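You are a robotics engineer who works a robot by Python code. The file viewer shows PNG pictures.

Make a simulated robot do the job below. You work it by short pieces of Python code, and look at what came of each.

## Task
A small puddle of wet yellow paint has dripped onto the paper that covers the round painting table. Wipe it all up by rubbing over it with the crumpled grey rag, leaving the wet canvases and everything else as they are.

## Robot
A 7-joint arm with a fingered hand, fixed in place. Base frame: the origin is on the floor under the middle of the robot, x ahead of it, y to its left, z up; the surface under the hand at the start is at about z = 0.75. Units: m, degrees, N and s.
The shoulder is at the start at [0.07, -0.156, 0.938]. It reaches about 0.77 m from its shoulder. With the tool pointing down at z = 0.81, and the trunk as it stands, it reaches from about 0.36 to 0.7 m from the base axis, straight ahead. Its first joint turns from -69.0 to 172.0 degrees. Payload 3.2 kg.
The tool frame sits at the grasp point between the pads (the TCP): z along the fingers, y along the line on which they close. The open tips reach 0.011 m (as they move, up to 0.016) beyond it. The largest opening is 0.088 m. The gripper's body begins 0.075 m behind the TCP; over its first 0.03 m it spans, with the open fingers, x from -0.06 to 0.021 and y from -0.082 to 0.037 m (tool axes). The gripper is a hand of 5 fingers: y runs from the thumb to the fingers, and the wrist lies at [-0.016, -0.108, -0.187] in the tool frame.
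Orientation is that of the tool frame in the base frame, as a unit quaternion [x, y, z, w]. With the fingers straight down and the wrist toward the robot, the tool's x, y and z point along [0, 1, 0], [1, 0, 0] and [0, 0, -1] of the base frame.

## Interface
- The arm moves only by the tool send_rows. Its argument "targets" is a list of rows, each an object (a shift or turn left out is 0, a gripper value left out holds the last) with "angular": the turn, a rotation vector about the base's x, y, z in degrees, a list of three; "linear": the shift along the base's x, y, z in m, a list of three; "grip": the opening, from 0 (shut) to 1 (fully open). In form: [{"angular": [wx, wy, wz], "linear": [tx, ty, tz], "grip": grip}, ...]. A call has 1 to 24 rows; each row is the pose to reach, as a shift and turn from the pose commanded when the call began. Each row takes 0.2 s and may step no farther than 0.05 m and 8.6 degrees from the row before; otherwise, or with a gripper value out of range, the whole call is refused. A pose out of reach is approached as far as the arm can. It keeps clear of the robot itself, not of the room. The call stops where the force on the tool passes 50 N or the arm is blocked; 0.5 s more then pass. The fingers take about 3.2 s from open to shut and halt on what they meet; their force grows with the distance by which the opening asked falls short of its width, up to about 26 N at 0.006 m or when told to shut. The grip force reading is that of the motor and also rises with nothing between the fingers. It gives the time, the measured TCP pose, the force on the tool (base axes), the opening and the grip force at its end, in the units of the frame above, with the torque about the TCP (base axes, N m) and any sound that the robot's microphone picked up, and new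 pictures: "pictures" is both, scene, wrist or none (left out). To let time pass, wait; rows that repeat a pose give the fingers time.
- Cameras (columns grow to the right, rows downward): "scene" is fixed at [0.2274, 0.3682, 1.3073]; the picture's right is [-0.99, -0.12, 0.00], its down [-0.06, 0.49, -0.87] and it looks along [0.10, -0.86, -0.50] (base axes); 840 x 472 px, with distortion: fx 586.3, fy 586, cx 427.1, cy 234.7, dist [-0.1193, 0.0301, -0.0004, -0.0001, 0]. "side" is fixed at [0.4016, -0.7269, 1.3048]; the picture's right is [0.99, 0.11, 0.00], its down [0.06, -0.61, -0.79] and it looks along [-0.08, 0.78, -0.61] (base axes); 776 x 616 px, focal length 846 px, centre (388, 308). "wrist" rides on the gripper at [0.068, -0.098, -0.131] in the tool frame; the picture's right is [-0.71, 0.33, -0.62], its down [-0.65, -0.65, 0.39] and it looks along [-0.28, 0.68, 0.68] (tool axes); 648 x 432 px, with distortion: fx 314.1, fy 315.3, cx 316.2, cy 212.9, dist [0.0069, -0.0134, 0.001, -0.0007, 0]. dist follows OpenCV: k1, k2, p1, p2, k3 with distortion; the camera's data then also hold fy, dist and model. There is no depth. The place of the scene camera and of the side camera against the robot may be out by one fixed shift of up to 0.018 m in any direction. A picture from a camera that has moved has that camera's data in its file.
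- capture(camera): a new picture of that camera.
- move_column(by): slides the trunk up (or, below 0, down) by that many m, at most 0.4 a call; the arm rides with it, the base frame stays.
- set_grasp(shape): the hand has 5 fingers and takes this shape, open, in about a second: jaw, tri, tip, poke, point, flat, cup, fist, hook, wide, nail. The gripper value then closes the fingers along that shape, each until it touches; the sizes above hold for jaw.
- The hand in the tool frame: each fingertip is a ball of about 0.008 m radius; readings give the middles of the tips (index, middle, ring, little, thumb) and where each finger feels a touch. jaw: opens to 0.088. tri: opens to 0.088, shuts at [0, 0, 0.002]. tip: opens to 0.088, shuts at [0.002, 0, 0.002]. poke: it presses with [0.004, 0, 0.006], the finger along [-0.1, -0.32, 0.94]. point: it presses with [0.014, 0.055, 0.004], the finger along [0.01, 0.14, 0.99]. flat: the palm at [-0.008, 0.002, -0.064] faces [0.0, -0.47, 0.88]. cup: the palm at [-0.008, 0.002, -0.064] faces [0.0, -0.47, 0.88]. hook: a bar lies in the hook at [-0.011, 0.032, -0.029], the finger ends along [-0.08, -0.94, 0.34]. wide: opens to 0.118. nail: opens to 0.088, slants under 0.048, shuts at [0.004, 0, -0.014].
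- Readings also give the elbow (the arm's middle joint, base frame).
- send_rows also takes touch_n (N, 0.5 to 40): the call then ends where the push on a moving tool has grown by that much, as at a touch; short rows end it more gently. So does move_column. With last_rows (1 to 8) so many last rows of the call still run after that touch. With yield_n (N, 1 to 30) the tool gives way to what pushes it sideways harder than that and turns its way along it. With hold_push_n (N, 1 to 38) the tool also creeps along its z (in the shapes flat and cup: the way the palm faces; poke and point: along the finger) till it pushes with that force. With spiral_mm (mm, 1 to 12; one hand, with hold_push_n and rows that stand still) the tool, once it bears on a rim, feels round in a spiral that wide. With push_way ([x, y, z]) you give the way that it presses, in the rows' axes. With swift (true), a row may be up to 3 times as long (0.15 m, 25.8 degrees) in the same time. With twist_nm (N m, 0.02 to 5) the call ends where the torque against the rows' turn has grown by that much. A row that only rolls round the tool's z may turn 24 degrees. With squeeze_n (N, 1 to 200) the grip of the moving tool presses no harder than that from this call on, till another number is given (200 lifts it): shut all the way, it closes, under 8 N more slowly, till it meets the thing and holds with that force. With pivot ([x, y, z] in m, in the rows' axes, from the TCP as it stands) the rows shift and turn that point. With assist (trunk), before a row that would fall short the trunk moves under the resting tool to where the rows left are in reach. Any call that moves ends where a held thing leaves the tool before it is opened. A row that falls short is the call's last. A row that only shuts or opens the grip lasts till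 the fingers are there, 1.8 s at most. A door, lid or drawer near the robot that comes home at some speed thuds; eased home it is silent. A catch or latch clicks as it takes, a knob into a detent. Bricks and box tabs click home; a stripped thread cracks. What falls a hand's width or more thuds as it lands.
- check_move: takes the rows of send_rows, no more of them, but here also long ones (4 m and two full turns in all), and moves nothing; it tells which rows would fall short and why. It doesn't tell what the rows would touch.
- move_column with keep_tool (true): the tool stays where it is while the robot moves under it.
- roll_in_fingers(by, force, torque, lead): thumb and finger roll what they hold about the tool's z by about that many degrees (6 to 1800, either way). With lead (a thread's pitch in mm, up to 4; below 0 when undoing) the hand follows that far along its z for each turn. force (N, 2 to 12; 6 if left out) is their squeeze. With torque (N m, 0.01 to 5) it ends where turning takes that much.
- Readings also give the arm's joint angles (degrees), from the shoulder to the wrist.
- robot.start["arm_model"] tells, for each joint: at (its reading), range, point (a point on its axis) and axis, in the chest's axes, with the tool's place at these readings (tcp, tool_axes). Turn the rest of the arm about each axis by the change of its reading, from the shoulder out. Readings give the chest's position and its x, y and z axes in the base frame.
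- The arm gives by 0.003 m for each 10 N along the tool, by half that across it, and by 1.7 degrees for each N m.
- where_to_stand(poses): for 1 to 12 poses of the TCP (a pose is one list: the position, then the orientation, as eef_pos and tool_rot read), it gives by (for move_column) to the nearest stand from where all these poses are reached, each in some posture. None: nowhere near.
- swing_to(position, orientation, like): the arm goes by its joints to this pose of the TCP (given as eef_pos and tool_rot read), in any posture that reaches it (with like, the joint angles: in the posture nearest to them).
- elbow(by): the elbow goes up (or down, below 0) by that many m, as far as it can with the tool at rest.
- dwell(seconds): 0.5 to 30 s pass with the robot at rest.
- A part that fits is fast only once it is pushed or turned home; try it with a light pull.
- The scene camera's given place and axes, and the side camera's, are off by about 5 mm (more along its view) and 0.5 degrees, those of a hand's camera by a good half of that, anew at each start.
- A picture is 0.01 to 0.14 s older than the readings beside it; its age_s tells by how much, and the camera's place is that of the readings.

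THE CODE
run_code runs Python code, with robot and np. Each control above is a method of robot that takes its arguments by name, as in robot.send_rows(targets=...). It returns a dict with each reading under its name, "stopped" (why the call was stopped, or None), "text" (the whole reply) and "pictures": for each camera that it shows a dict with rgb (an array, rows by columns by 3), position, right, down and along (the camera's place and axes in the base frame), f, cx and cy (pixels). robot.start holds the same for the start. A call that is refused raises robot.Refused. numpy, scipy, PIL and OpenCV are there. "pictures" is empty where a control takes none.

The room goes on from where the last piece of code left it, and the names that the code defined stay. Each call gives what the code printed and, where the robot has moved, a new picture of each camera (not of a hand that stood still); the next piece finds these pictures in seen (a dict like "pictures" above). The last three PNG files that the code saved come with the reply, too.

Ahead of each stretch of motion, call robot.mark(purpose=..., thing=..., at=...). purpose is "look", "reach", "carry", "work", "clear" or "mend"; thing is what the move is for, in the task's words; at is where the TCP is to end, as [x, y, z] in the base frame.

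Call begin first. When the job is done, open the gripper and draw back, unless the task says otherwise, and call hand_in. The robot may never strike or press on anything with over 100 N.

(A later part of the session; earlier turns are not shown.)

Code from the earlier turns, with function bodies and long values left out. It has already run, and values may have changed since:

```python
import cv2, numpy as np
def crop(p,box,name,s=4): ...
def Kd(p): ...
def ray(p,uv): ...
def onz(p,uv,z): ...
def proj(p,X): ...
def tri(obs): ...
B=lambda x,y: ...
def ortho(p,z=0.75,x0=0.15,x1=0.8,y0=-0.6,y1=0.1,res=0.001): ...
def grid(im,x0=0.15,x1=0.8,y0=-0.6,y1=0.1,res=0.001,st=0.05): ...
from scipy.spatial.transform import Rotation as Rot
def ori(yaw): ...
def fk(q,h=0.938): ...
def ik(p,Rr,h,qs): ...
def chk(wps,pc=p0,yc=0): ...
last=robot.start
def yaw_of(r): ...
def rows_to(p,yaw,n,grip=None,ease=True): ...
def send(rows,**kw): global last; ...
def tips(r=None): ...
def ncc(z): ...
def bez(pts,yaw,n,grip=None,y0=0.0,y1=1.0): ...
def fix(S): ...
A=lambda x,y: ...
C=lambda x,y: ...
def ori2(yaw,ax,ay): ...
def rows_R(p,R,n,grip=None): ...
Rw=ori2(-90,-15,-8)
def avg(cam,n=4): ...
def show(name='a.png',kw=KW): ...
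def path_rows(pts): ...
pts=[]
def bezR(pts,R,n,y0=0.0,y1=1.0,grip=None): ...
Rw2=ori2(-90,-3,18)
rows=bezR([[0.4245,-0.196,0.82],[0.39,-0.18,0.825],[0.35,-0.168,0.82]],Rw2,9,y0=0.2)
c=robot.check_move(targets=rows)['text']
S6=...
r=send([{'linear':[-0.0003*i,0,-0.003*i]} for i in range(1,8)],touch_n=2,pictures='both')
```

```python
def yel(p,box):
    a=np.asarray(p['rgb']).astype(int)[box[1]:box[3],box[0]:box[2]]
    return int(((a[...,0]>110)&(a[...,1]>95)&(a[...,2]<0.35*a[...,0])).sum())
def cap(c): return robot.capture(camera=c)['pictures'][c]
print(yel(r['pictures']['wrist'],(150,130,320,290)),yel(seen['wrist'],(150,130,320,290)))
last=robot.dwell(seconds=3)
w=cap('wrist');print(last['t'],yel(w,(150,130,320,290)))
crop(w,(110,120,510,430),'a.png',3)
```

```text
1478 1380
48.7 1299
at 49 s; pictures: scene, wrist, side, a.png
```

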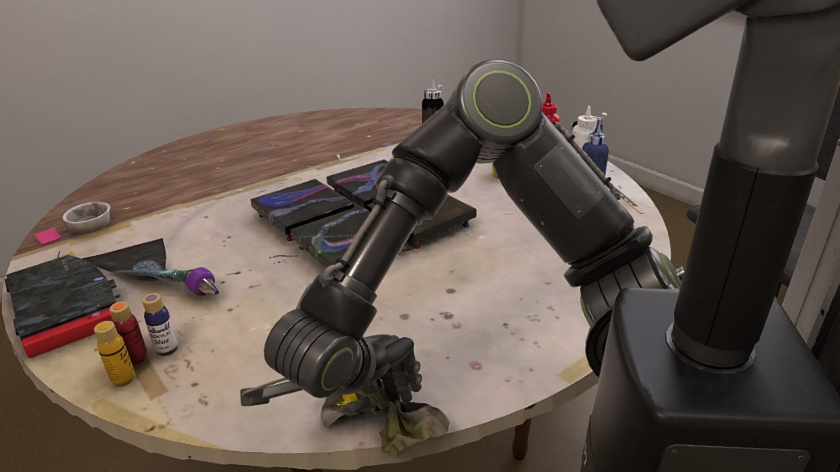

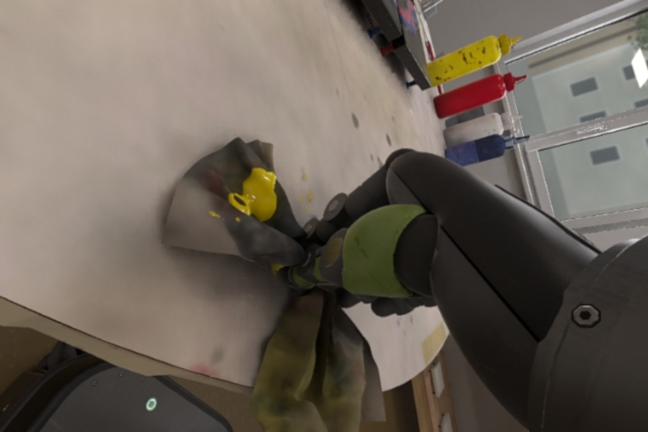

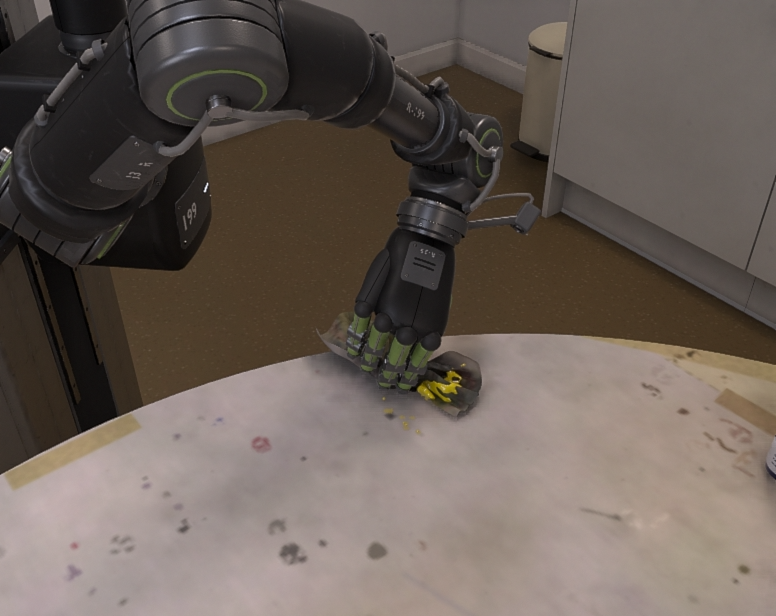

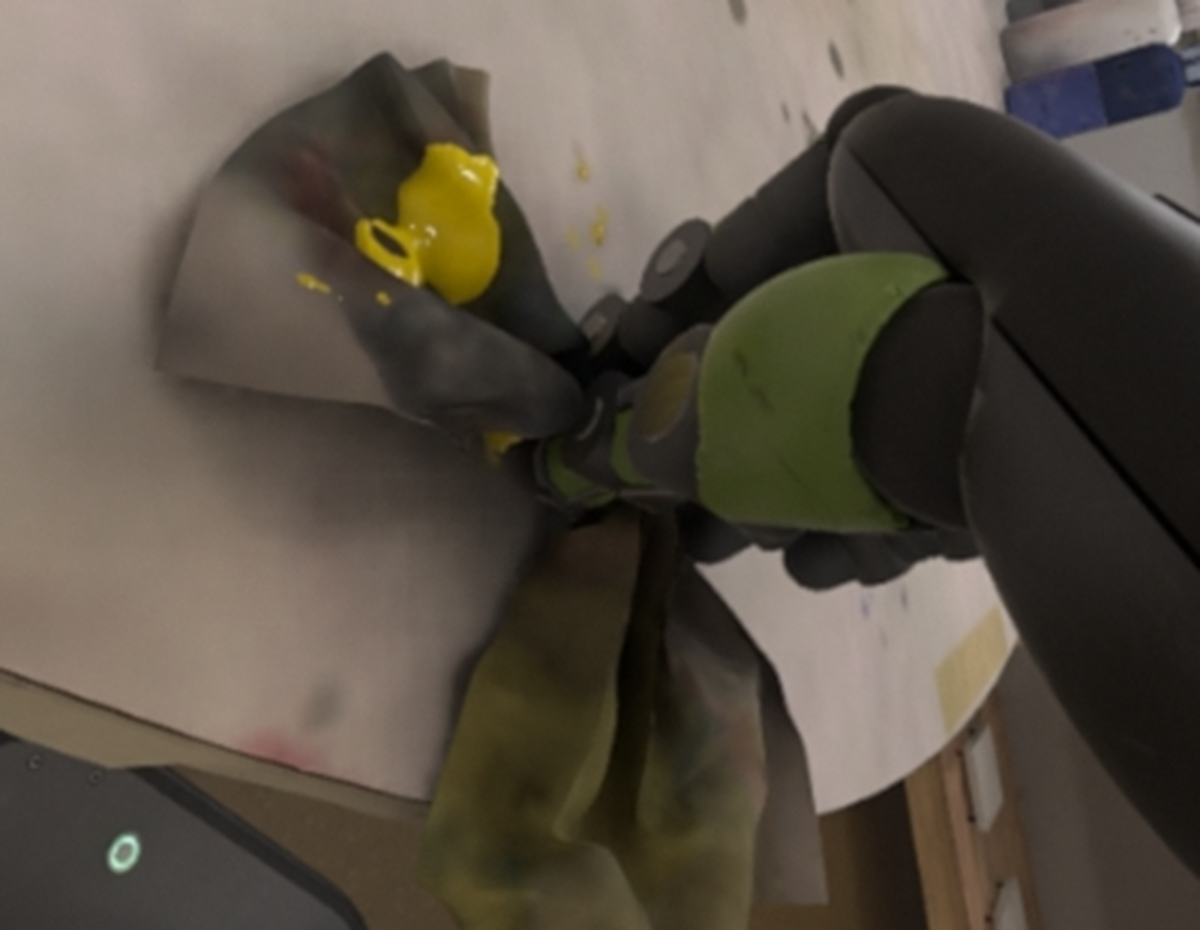

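```python
robot.mark(purpose='work',thing='puddle of wet yellow paint',at=[0.345,-0.16,0.763])
def circles(c0,c1,rx,ry,n=24,per=8,ramp=3,ph=0):
    pts=[]
    for i in range(1,n+1):
        th=2*np.pi*i/per+ph;k=min(1,i/ramp) if ramp else 1
        c=np.array(c0)+(np.array(c1)-np.array(c0))*i/n
        pts.append((c[0]+rx*k*np.sin(th),c[1]+ry*k*np.cos(th)))
    return pts
r=send(path_rows(circles((0.346,-0.153),(0.345,-0.158),0.014,0.016)),hold_push_n=2,push_way=[0,0,-1],pictures='wrist')
print(yel(r['pictures']['wrist'],(150,130,320,290)))
crop(r['pictures']['wrist'],(110,120,510,430),'a.png',3)
crop(cap('side'),(300,300,560,460),'c.png',5)
```

```text
t: 54.0
eef_pos: [0.3447, -0.1417, 0.7626]
tool_rot: [0.987, 0.0, -0.158, 0.027]
ft_force: [0.5, 0.4, 2.5]
ft_torque: [-0.01, -0.01, 0.03]
grip_width: 0.0
grasp_force: 14.2
shape: jaw
fingertips: [[0.0095, 0.0085, 0.0013], [-0.0089, 0.0061, 0.006], [-0.0279, 0.0008, 0.0004], [-0.0433, 0.0017, -0.0128], [0.0005, -0.005, 0.0016]]
touch: [[0.0144, 0.0124, 0.0087], -, -, -, [0.004, -0.0105, 0.0105]]
joint angles: [144.2, 16.4, 35.0, 116.0, -53.6, -91.8, 142.2]
elbow: [0.2336, -0.2096, 1.1215]
joints allow a turn about the tool's z of: [80.0, -310.0]
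trunk travel left (down, up): [-0.563, 0.277]
chest position: [0.0008, -0.0019, 0.9371]
chest axes: [[1.0, 0.0, -0.0004], [0.0, 1.0, 0.0008], [0.0004, -0.0008, 1.0]]
801
at 55 s; pictures: scene, wrist, side, a.png, c.png
```

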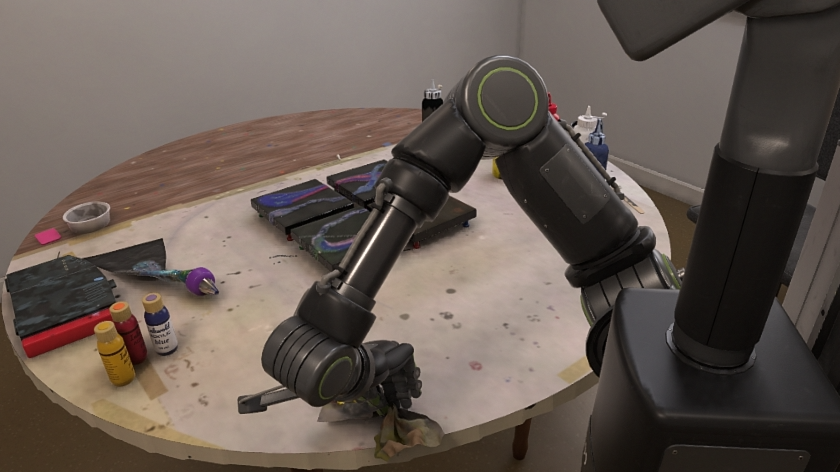

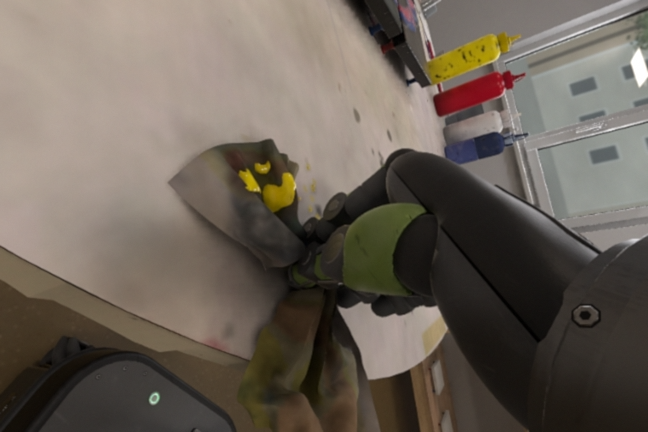

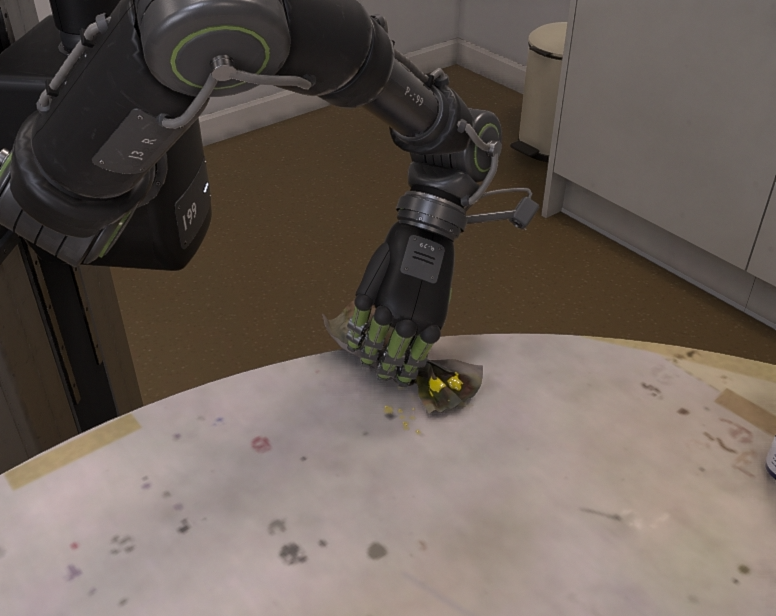

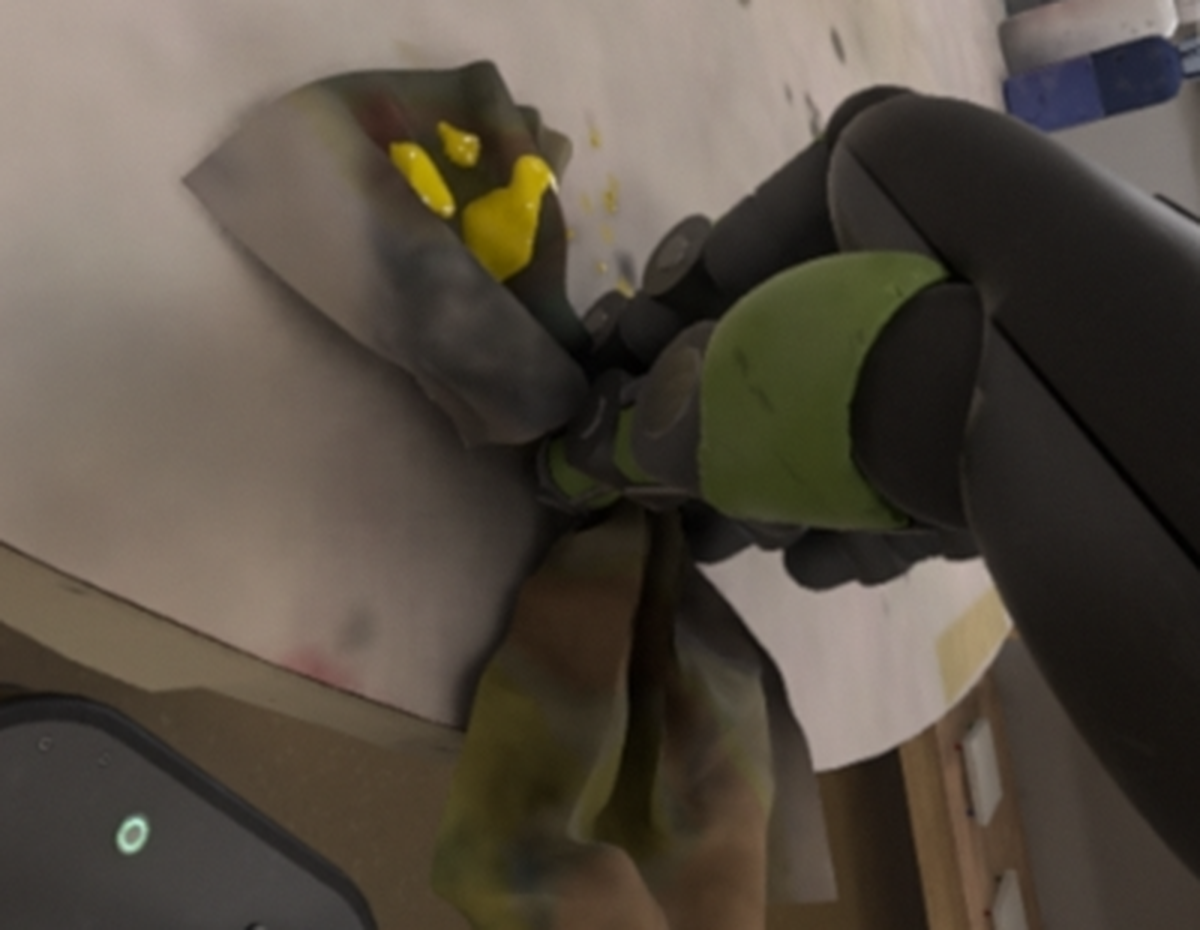

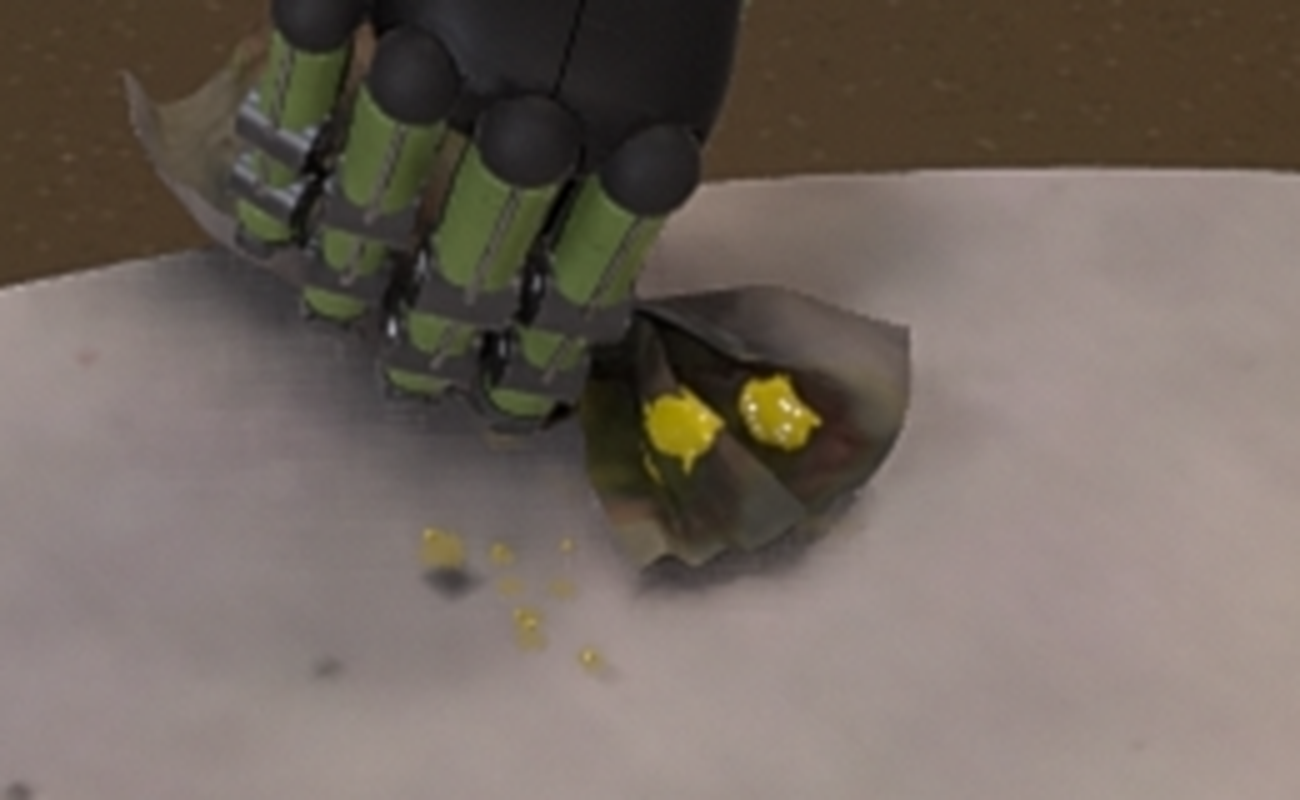

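```python
robot.mark(purpose='work',thing='puddle of wet yellow paint',at=[0.318,-0.175,0.763])
r=send(path_rows(circles((0.343,-0.153),(0.303,-0.168),0.013,0.012,ramp=0)),hold_push_n=2,push_way=[0,0,-1])
r=send(path_rows(circles((0.303,-0.168),(0.322,-0.192),0.014,0.014,ramp=0)),hold_push_n=2,push_way=[0,0,-1],pictures='wrist')
print(yel(r['pictures']['wrist'],(150,130,320,290)))
crop(r['pictures']['wrist'],(20,80,420,430),'a.png',3)
crop(cap('side'),(300,300,560,460),'c.png',5)
```

```text
t: 61.6
eef_pos: [0.3034, -0.1566, 0.7617]
tool_rot: [0.987, 0.001, -0.158, 0.027]
ft_force: [-0.1, 0.4, 2.4]
ft_torque: [0.06, -0.02, 0.01]
grip_width: 0.0
grasp_force: 7.1
shape: jaw
fingertips: [[0.0094, 0.0084, 0.0014], [-0.008, 0.0051, 0.0054], [-0.0279, 0.0008, 0.0004], [-0.0433, 0.0017, -0.0128], [0.0022, -0.0056, 0.0022]]
touch: [-, -, -, -, [0.0056, -0.0109, 0.0111]]
joint angles: [152.8, 16.8, 31.4, 127.3, -50.6, -86.8, 143.5]
elbow: [0.2042, -0.2136, 1.1421]
joints allow a turn about the tool's z of: [90.0, -40.0]
trunk travel left (down, up): [-0.563, 0.277]
chest position: [0.0005, -0.0019, 0.9371]
chest axes: [[1.0, -0.0001, -0.0001], [0.0001, 1.0, 0.0008], [0.0001, -0.0008, 1.0]]
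t: 67.3
eef_pos: [0.3216, -0.1784, 0.7632]
tool_rot: [0.987, 0.0, -0.158, 0.027]
ft_force: [-0.1, 0.0, 1.6]
ft_torque: [-0.02, -0.01, -0.01]
grip_width: 0.0
grasp_force: 7.1
shape: jaw
fingertips: [[0.0094, 0.0084, 0.0014], [-0.0088, 0.0047, 0.0074], [-0.0279, 0.0008, 0.0004], [-0.0433, 0.0017, -0.0128], [0.0009, -0.0062, 0.0017]]
touch: [-, -, -, -, [0.0049, -0.0123, 0.0108]]
joint angles: [154.8, 14.1, 25.1, 124.7, -50.8, -83.5, 137.1]
elbow: [0.1949, -0.2045, 1.1487]
joints allow a turn about the tool's z of: [100.0, -40.0]
trunk travel left (down, up): [-0.563, 0.277]
chest position: [0.0004, -0.002, 0.9372]
chest axes: [[1.0, 0.0, 0.0], [0.0, 1.0, 0.0009], [0.0, -0.0009, 1.0]]
297
at 68 s; pictures: scene, wrist, side, a.png, c.png
```

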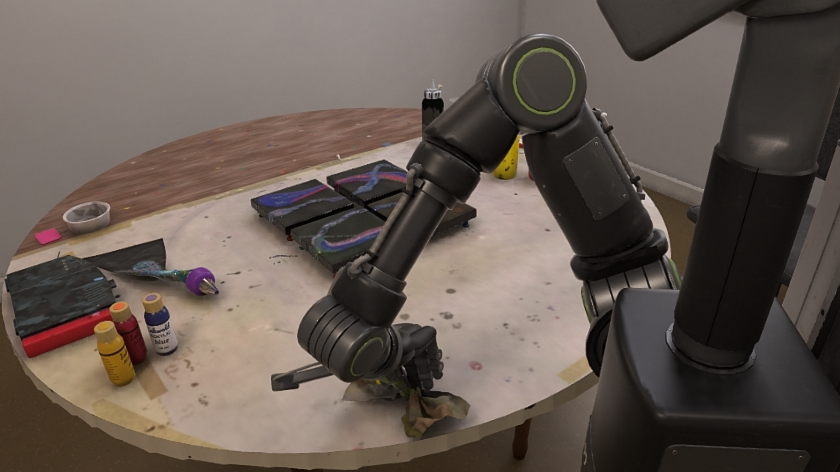

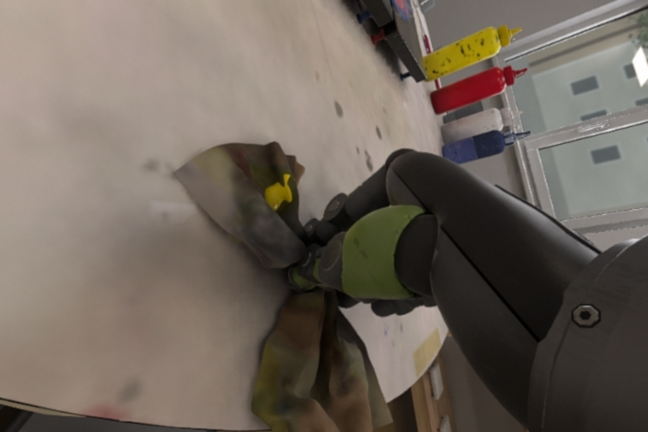

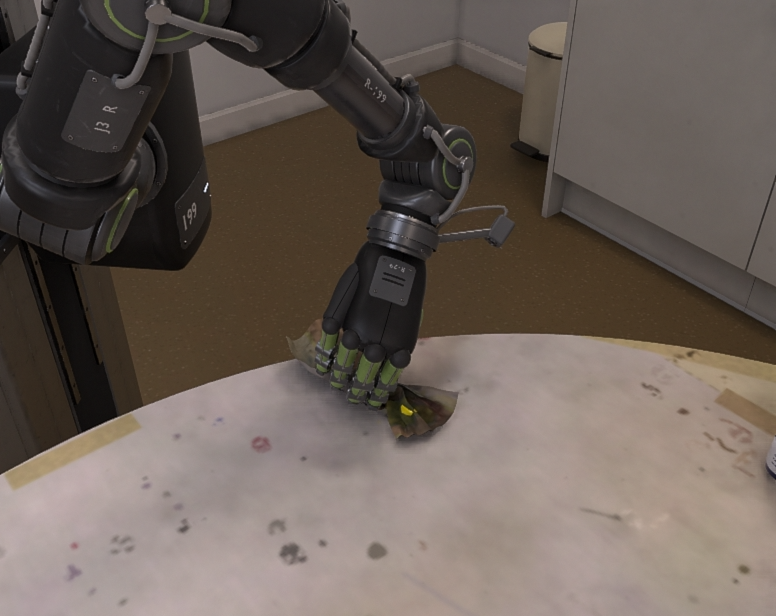

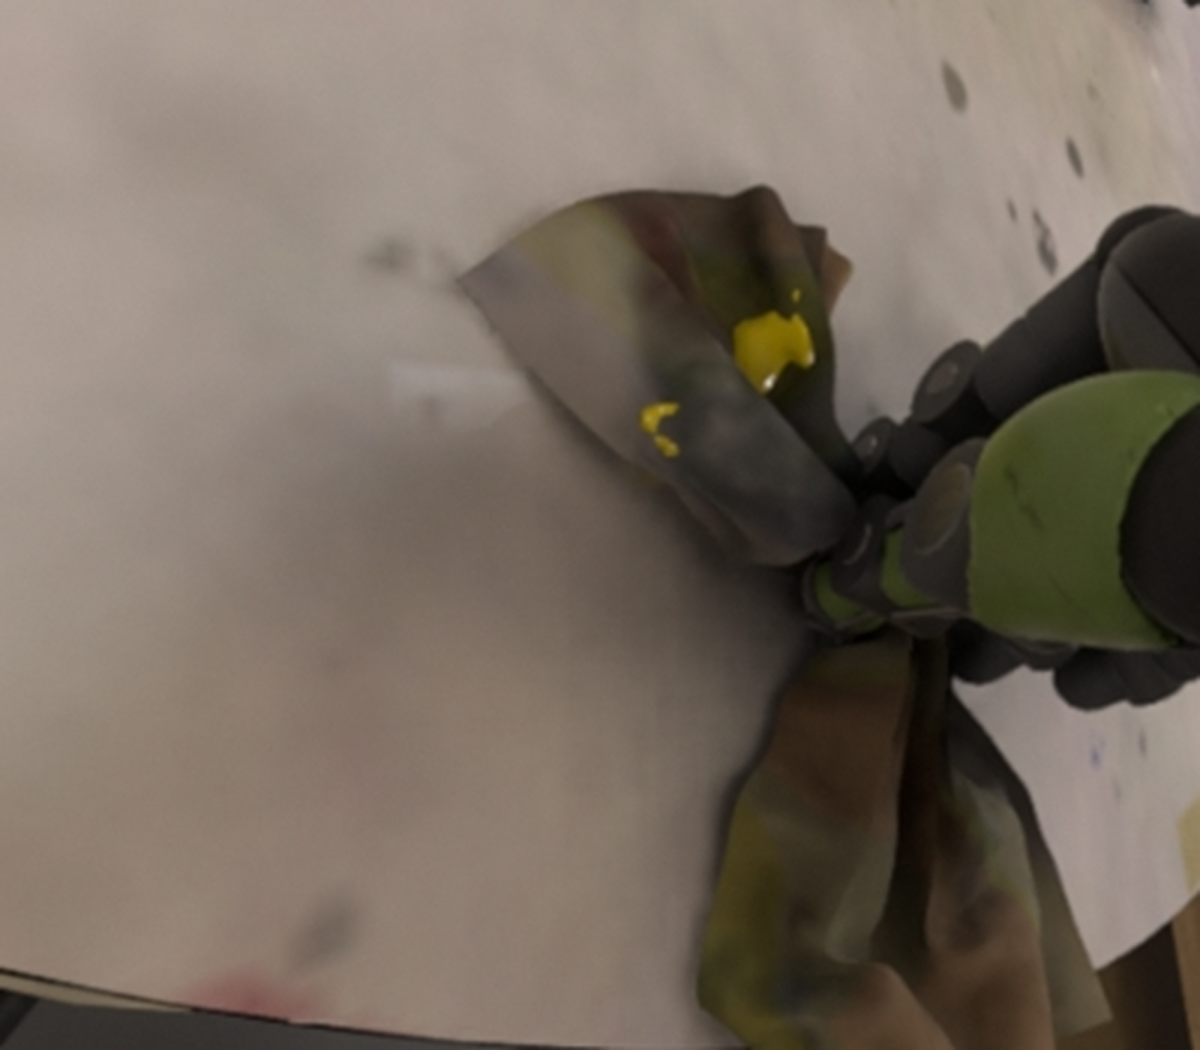

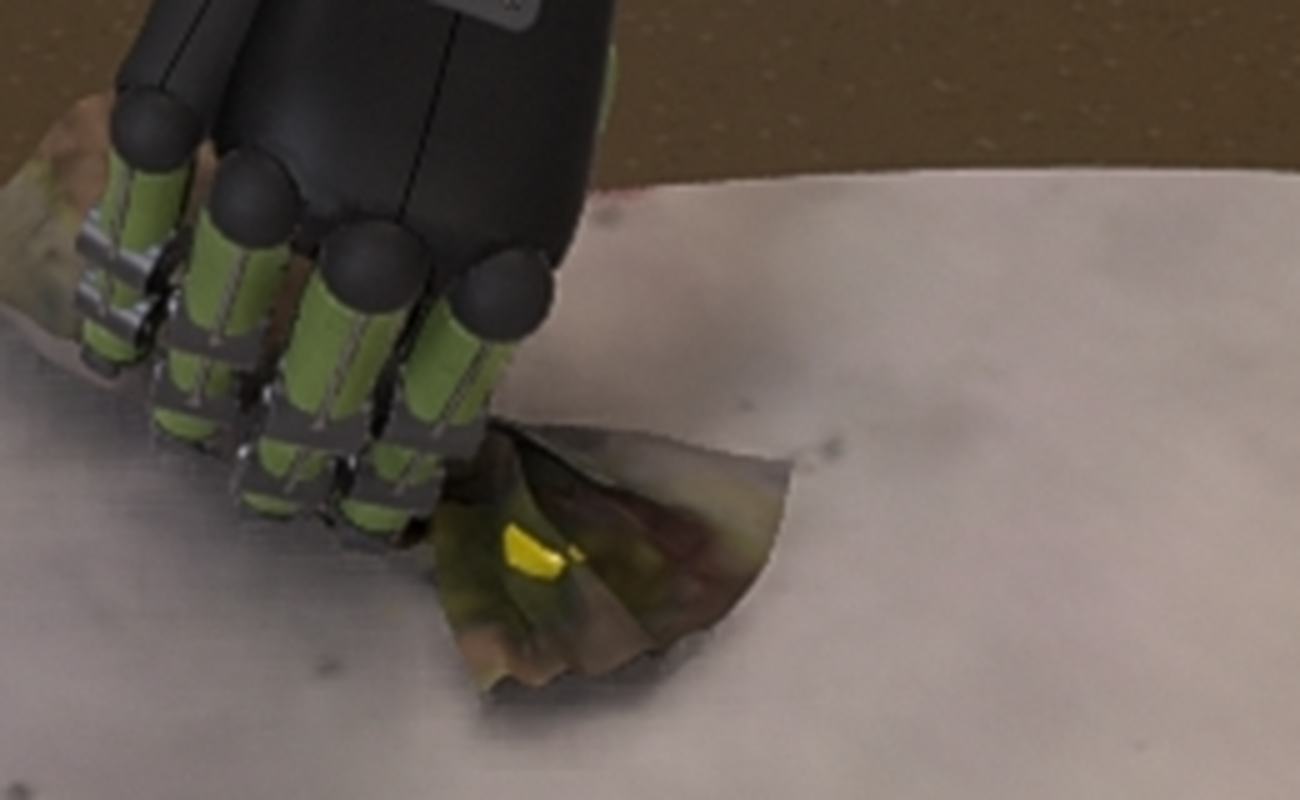

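```python
robot.mark(purpose='work',thing='puddle of wet yellow paint',at=[0.33,-0.165,0.763])
r=send(path_rows(circles((0.322,-0.193),(0.328,-0.19),0.017,0.017,ramp=0)),hold_push_n=2,push_way=[0,0,-1],pictures='wrist')
n=yel(r['pictures']['wrist'],(150,130,320,290));print(n)
if n>0:
    r=send(path_rows(circles((0.328,-0.19),(0.33,-0.182),0.017,0.017,ramp=0)),hold_push_n=2,push_way=[0,0,-1],pictures='wrist')
    print(yel(r['pictures']['wrist'],(150,130,320,290)))
crop(r['pictures']['wrist'],(20,80,420,430),'a.png',3)
crop(cap('side'),(300,300,560,460),'c.png',5)
```

```text
t: 73.3
eef_pos: [0.3289, -0.1726, 0.7617]
tool_rot: [0.987, 0.0, -0.158, 0.027]
ft_force: [1.7, 0.3, 2.1]
ft_torque: [-0.02, -0.07, -0.03]
grip_width: 0.0
grasp_force: 9.3
shape: jaw
fingertips: [[0.0081, 0.0083, 0.0012], [-0.0097, 0.0053, 0.0065], [-0.0279, 0.0008, 0.0004], [-0.0433, 0.0017, -0.0128], [0.0007, -0.0034, 0.0004]]
touch: [[0.0142, 0.011, 0.0089], -, -, -, -]
joint angles: [155.9, 8.1, 23.3, 122.7, -46.3, -80.3, 133.7]
elbow: [0.1968, -0.1794, 1.1547]
joints allow a turn about the tool's z of: [90.0, -50.0]
trunk travel left (down, up): [-0.563, 0.277]
chest position: [0.0006, -0.0018, 0.9372]
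chest axes: [[1.0, 0.0, -0.0002], [0.0, 1.0, 0.0007], [0.0002, -0.0007, 1.0]]
86
t: 79.2
eef_pos: [0.3291, -0.1649, 0.762]
tool_rot: [0.987, 0.001, -0.158, 0.027]
ft_force: [-1.0, 0.2, 2.4]
ft_torque: [0.02, 0.02, -0.02]
grip_width: 0.0
grasp_force: 7.6
shape: jaw
fingertips: [[0.0082, 0.0083, 0.0009], [-0.0085, 0.0056, 0.0047], [-0.0279, 0.0008, 0.0004], [-0.0433, 0.0017, -0.0128], [0.0013, -0.0056, 0.0018]]
touch: [-, -, -, -, [0.0044, -0.0122, 0.011]]
joint angles: [157.4, 2.5, 22.4, 122.0, -41.3, -77.7, 130.8]
elbow: [0.1897, -0.1556, 1.1591]
joints allow a turn about the tool's z of: [90.0, -50.0]
trunk travel left (down, up): [-0.563, 0.277]
chest position: [0.0005, -0.0019, 0.9372]
chest axes: [[1.0, 0.0, -0.0001], [0.0, 1.0, 0.0008], [0.0001, -0.0008, 1.0]]
10
at 81 s; pictures: scene, wrist, side, a.png, c.png
```

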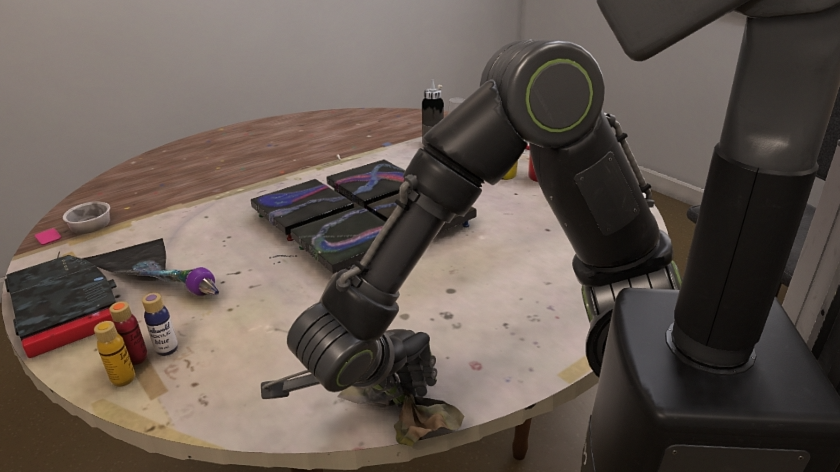

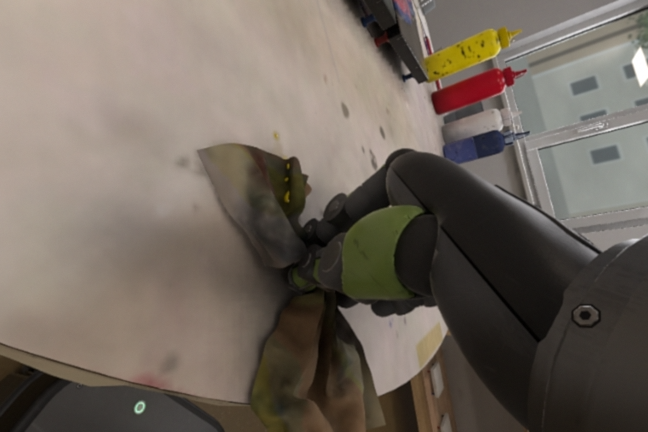

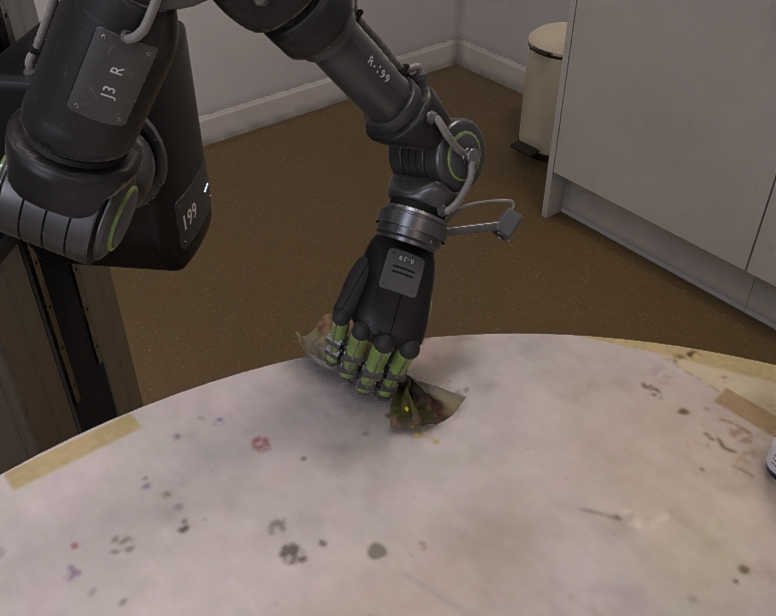

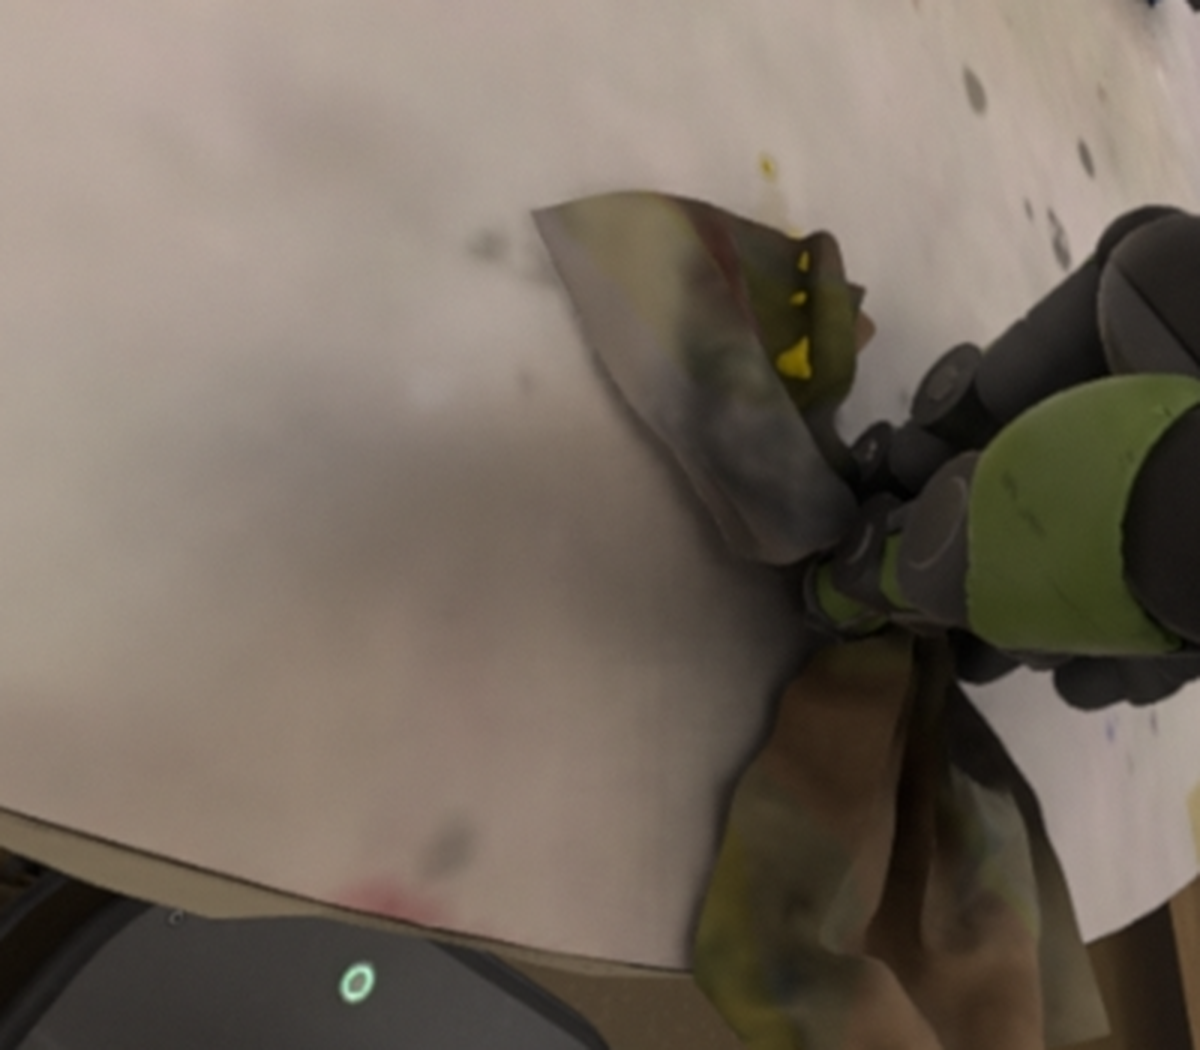

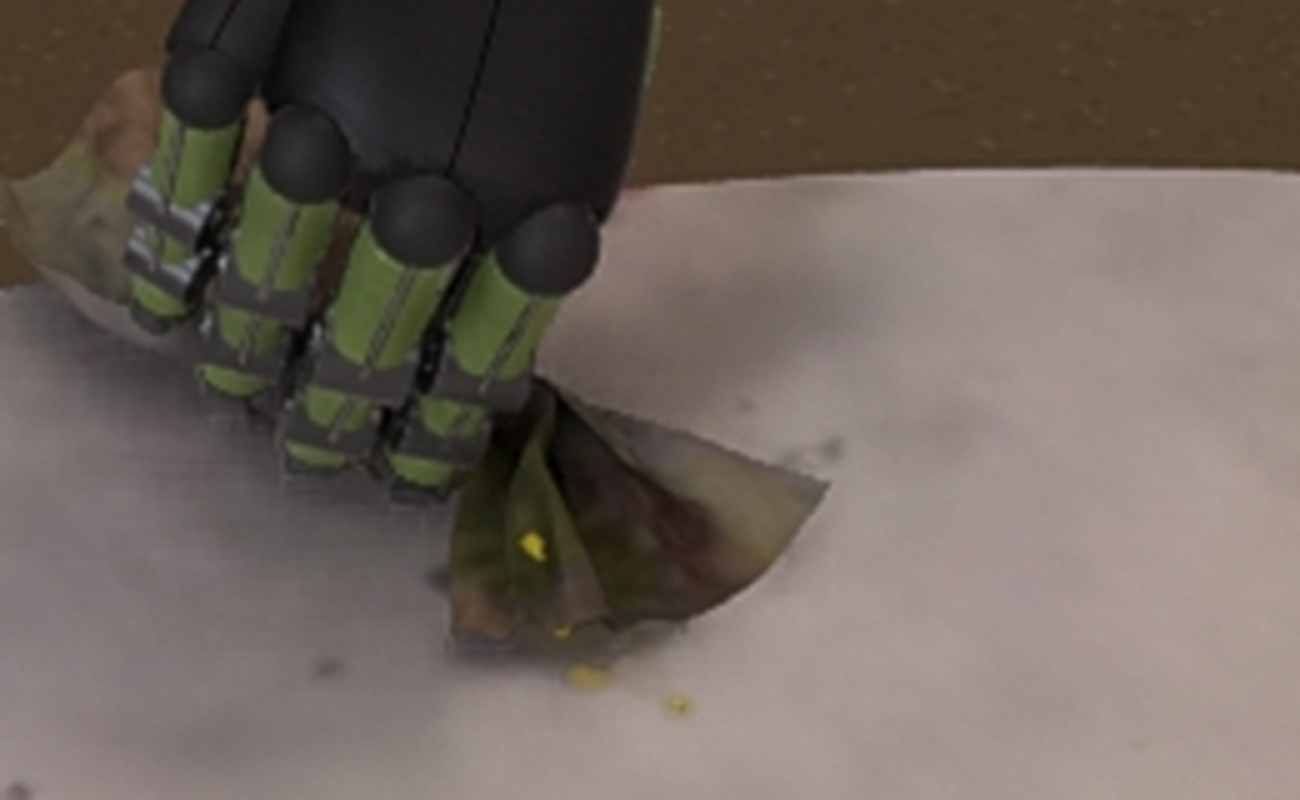

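```python
robot.mark(purpose='work',thing='puddle of wet yellow paint',at=[0.335,-0.205,0.763])
pts=[]
for i in range(1,25):
    th=2*np.pi*i/8;k=min(1,i/8)
    c=np.array([0.33,-0.181])*(1-k)+np.array([0.335,-0.212])*k
    pts.append((c[0]-0.017*np.sin(th),c[1]+0.014*np.cos(th)))
r=send(path_rows(pts),hold_push_n=2,push_way=[0,0,-1],pictures='wrist')
print(yel(r['pictures']['wrist'],(150,130,320,290)))
crop(r['pictures']['wrist'],(20,80,420,430),'b.png',3)
S7=show(kw=dict(x0=0.24,x1=0.48,y0=-0.30,y1=-0.06,res=0.0004))
crop(S7['side'],(300,320,560,480),'c.png',5)
```

```text
t: 86.2
eef_pos: [0.335, -0.1983, 0.7615]
tool_rot: [0.987, 0.001, -0.157, 0.027]
ft_force: [0.4, -0.2, 1.3]
ft_torque: [0.01, -0.03, 0.0]
grip_width: 0.0
grasp_force: 7.6
shape: jaw
fingertips: [[0.0109, 0.0067, 0.0015], [-0.0106, 0.0055, 0.0052], [-0.0279, 0.0008, 0.0004], [-0.0433, 0.0017, -0.0128], [0.0, -0.0048, 0.0025]]
touch: [-, -, -, -, [0.0038, -0.0121, 0.0098]]
joint angles: [159.6, 0.4, 15.0, 122.9, -41.5, -73.0, 124.8]
elbow: [0.1793, -0.1498, 1.1594]
joints allow a turn about the tool's z of: [110.0, -60.0]
trunk travel left (down, up): [-0.563, 0.277]
chest position: [0.0007, -0.002, 0.9371]
chest axes: [[1.0, 0.0, -0.0004], [0.0, 1.0, 0.0009], [0.0004, -0.0009, 1.0]]
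0
at 87 s; pictures: scene, wrist, side, b.png, a.png, c.png
```

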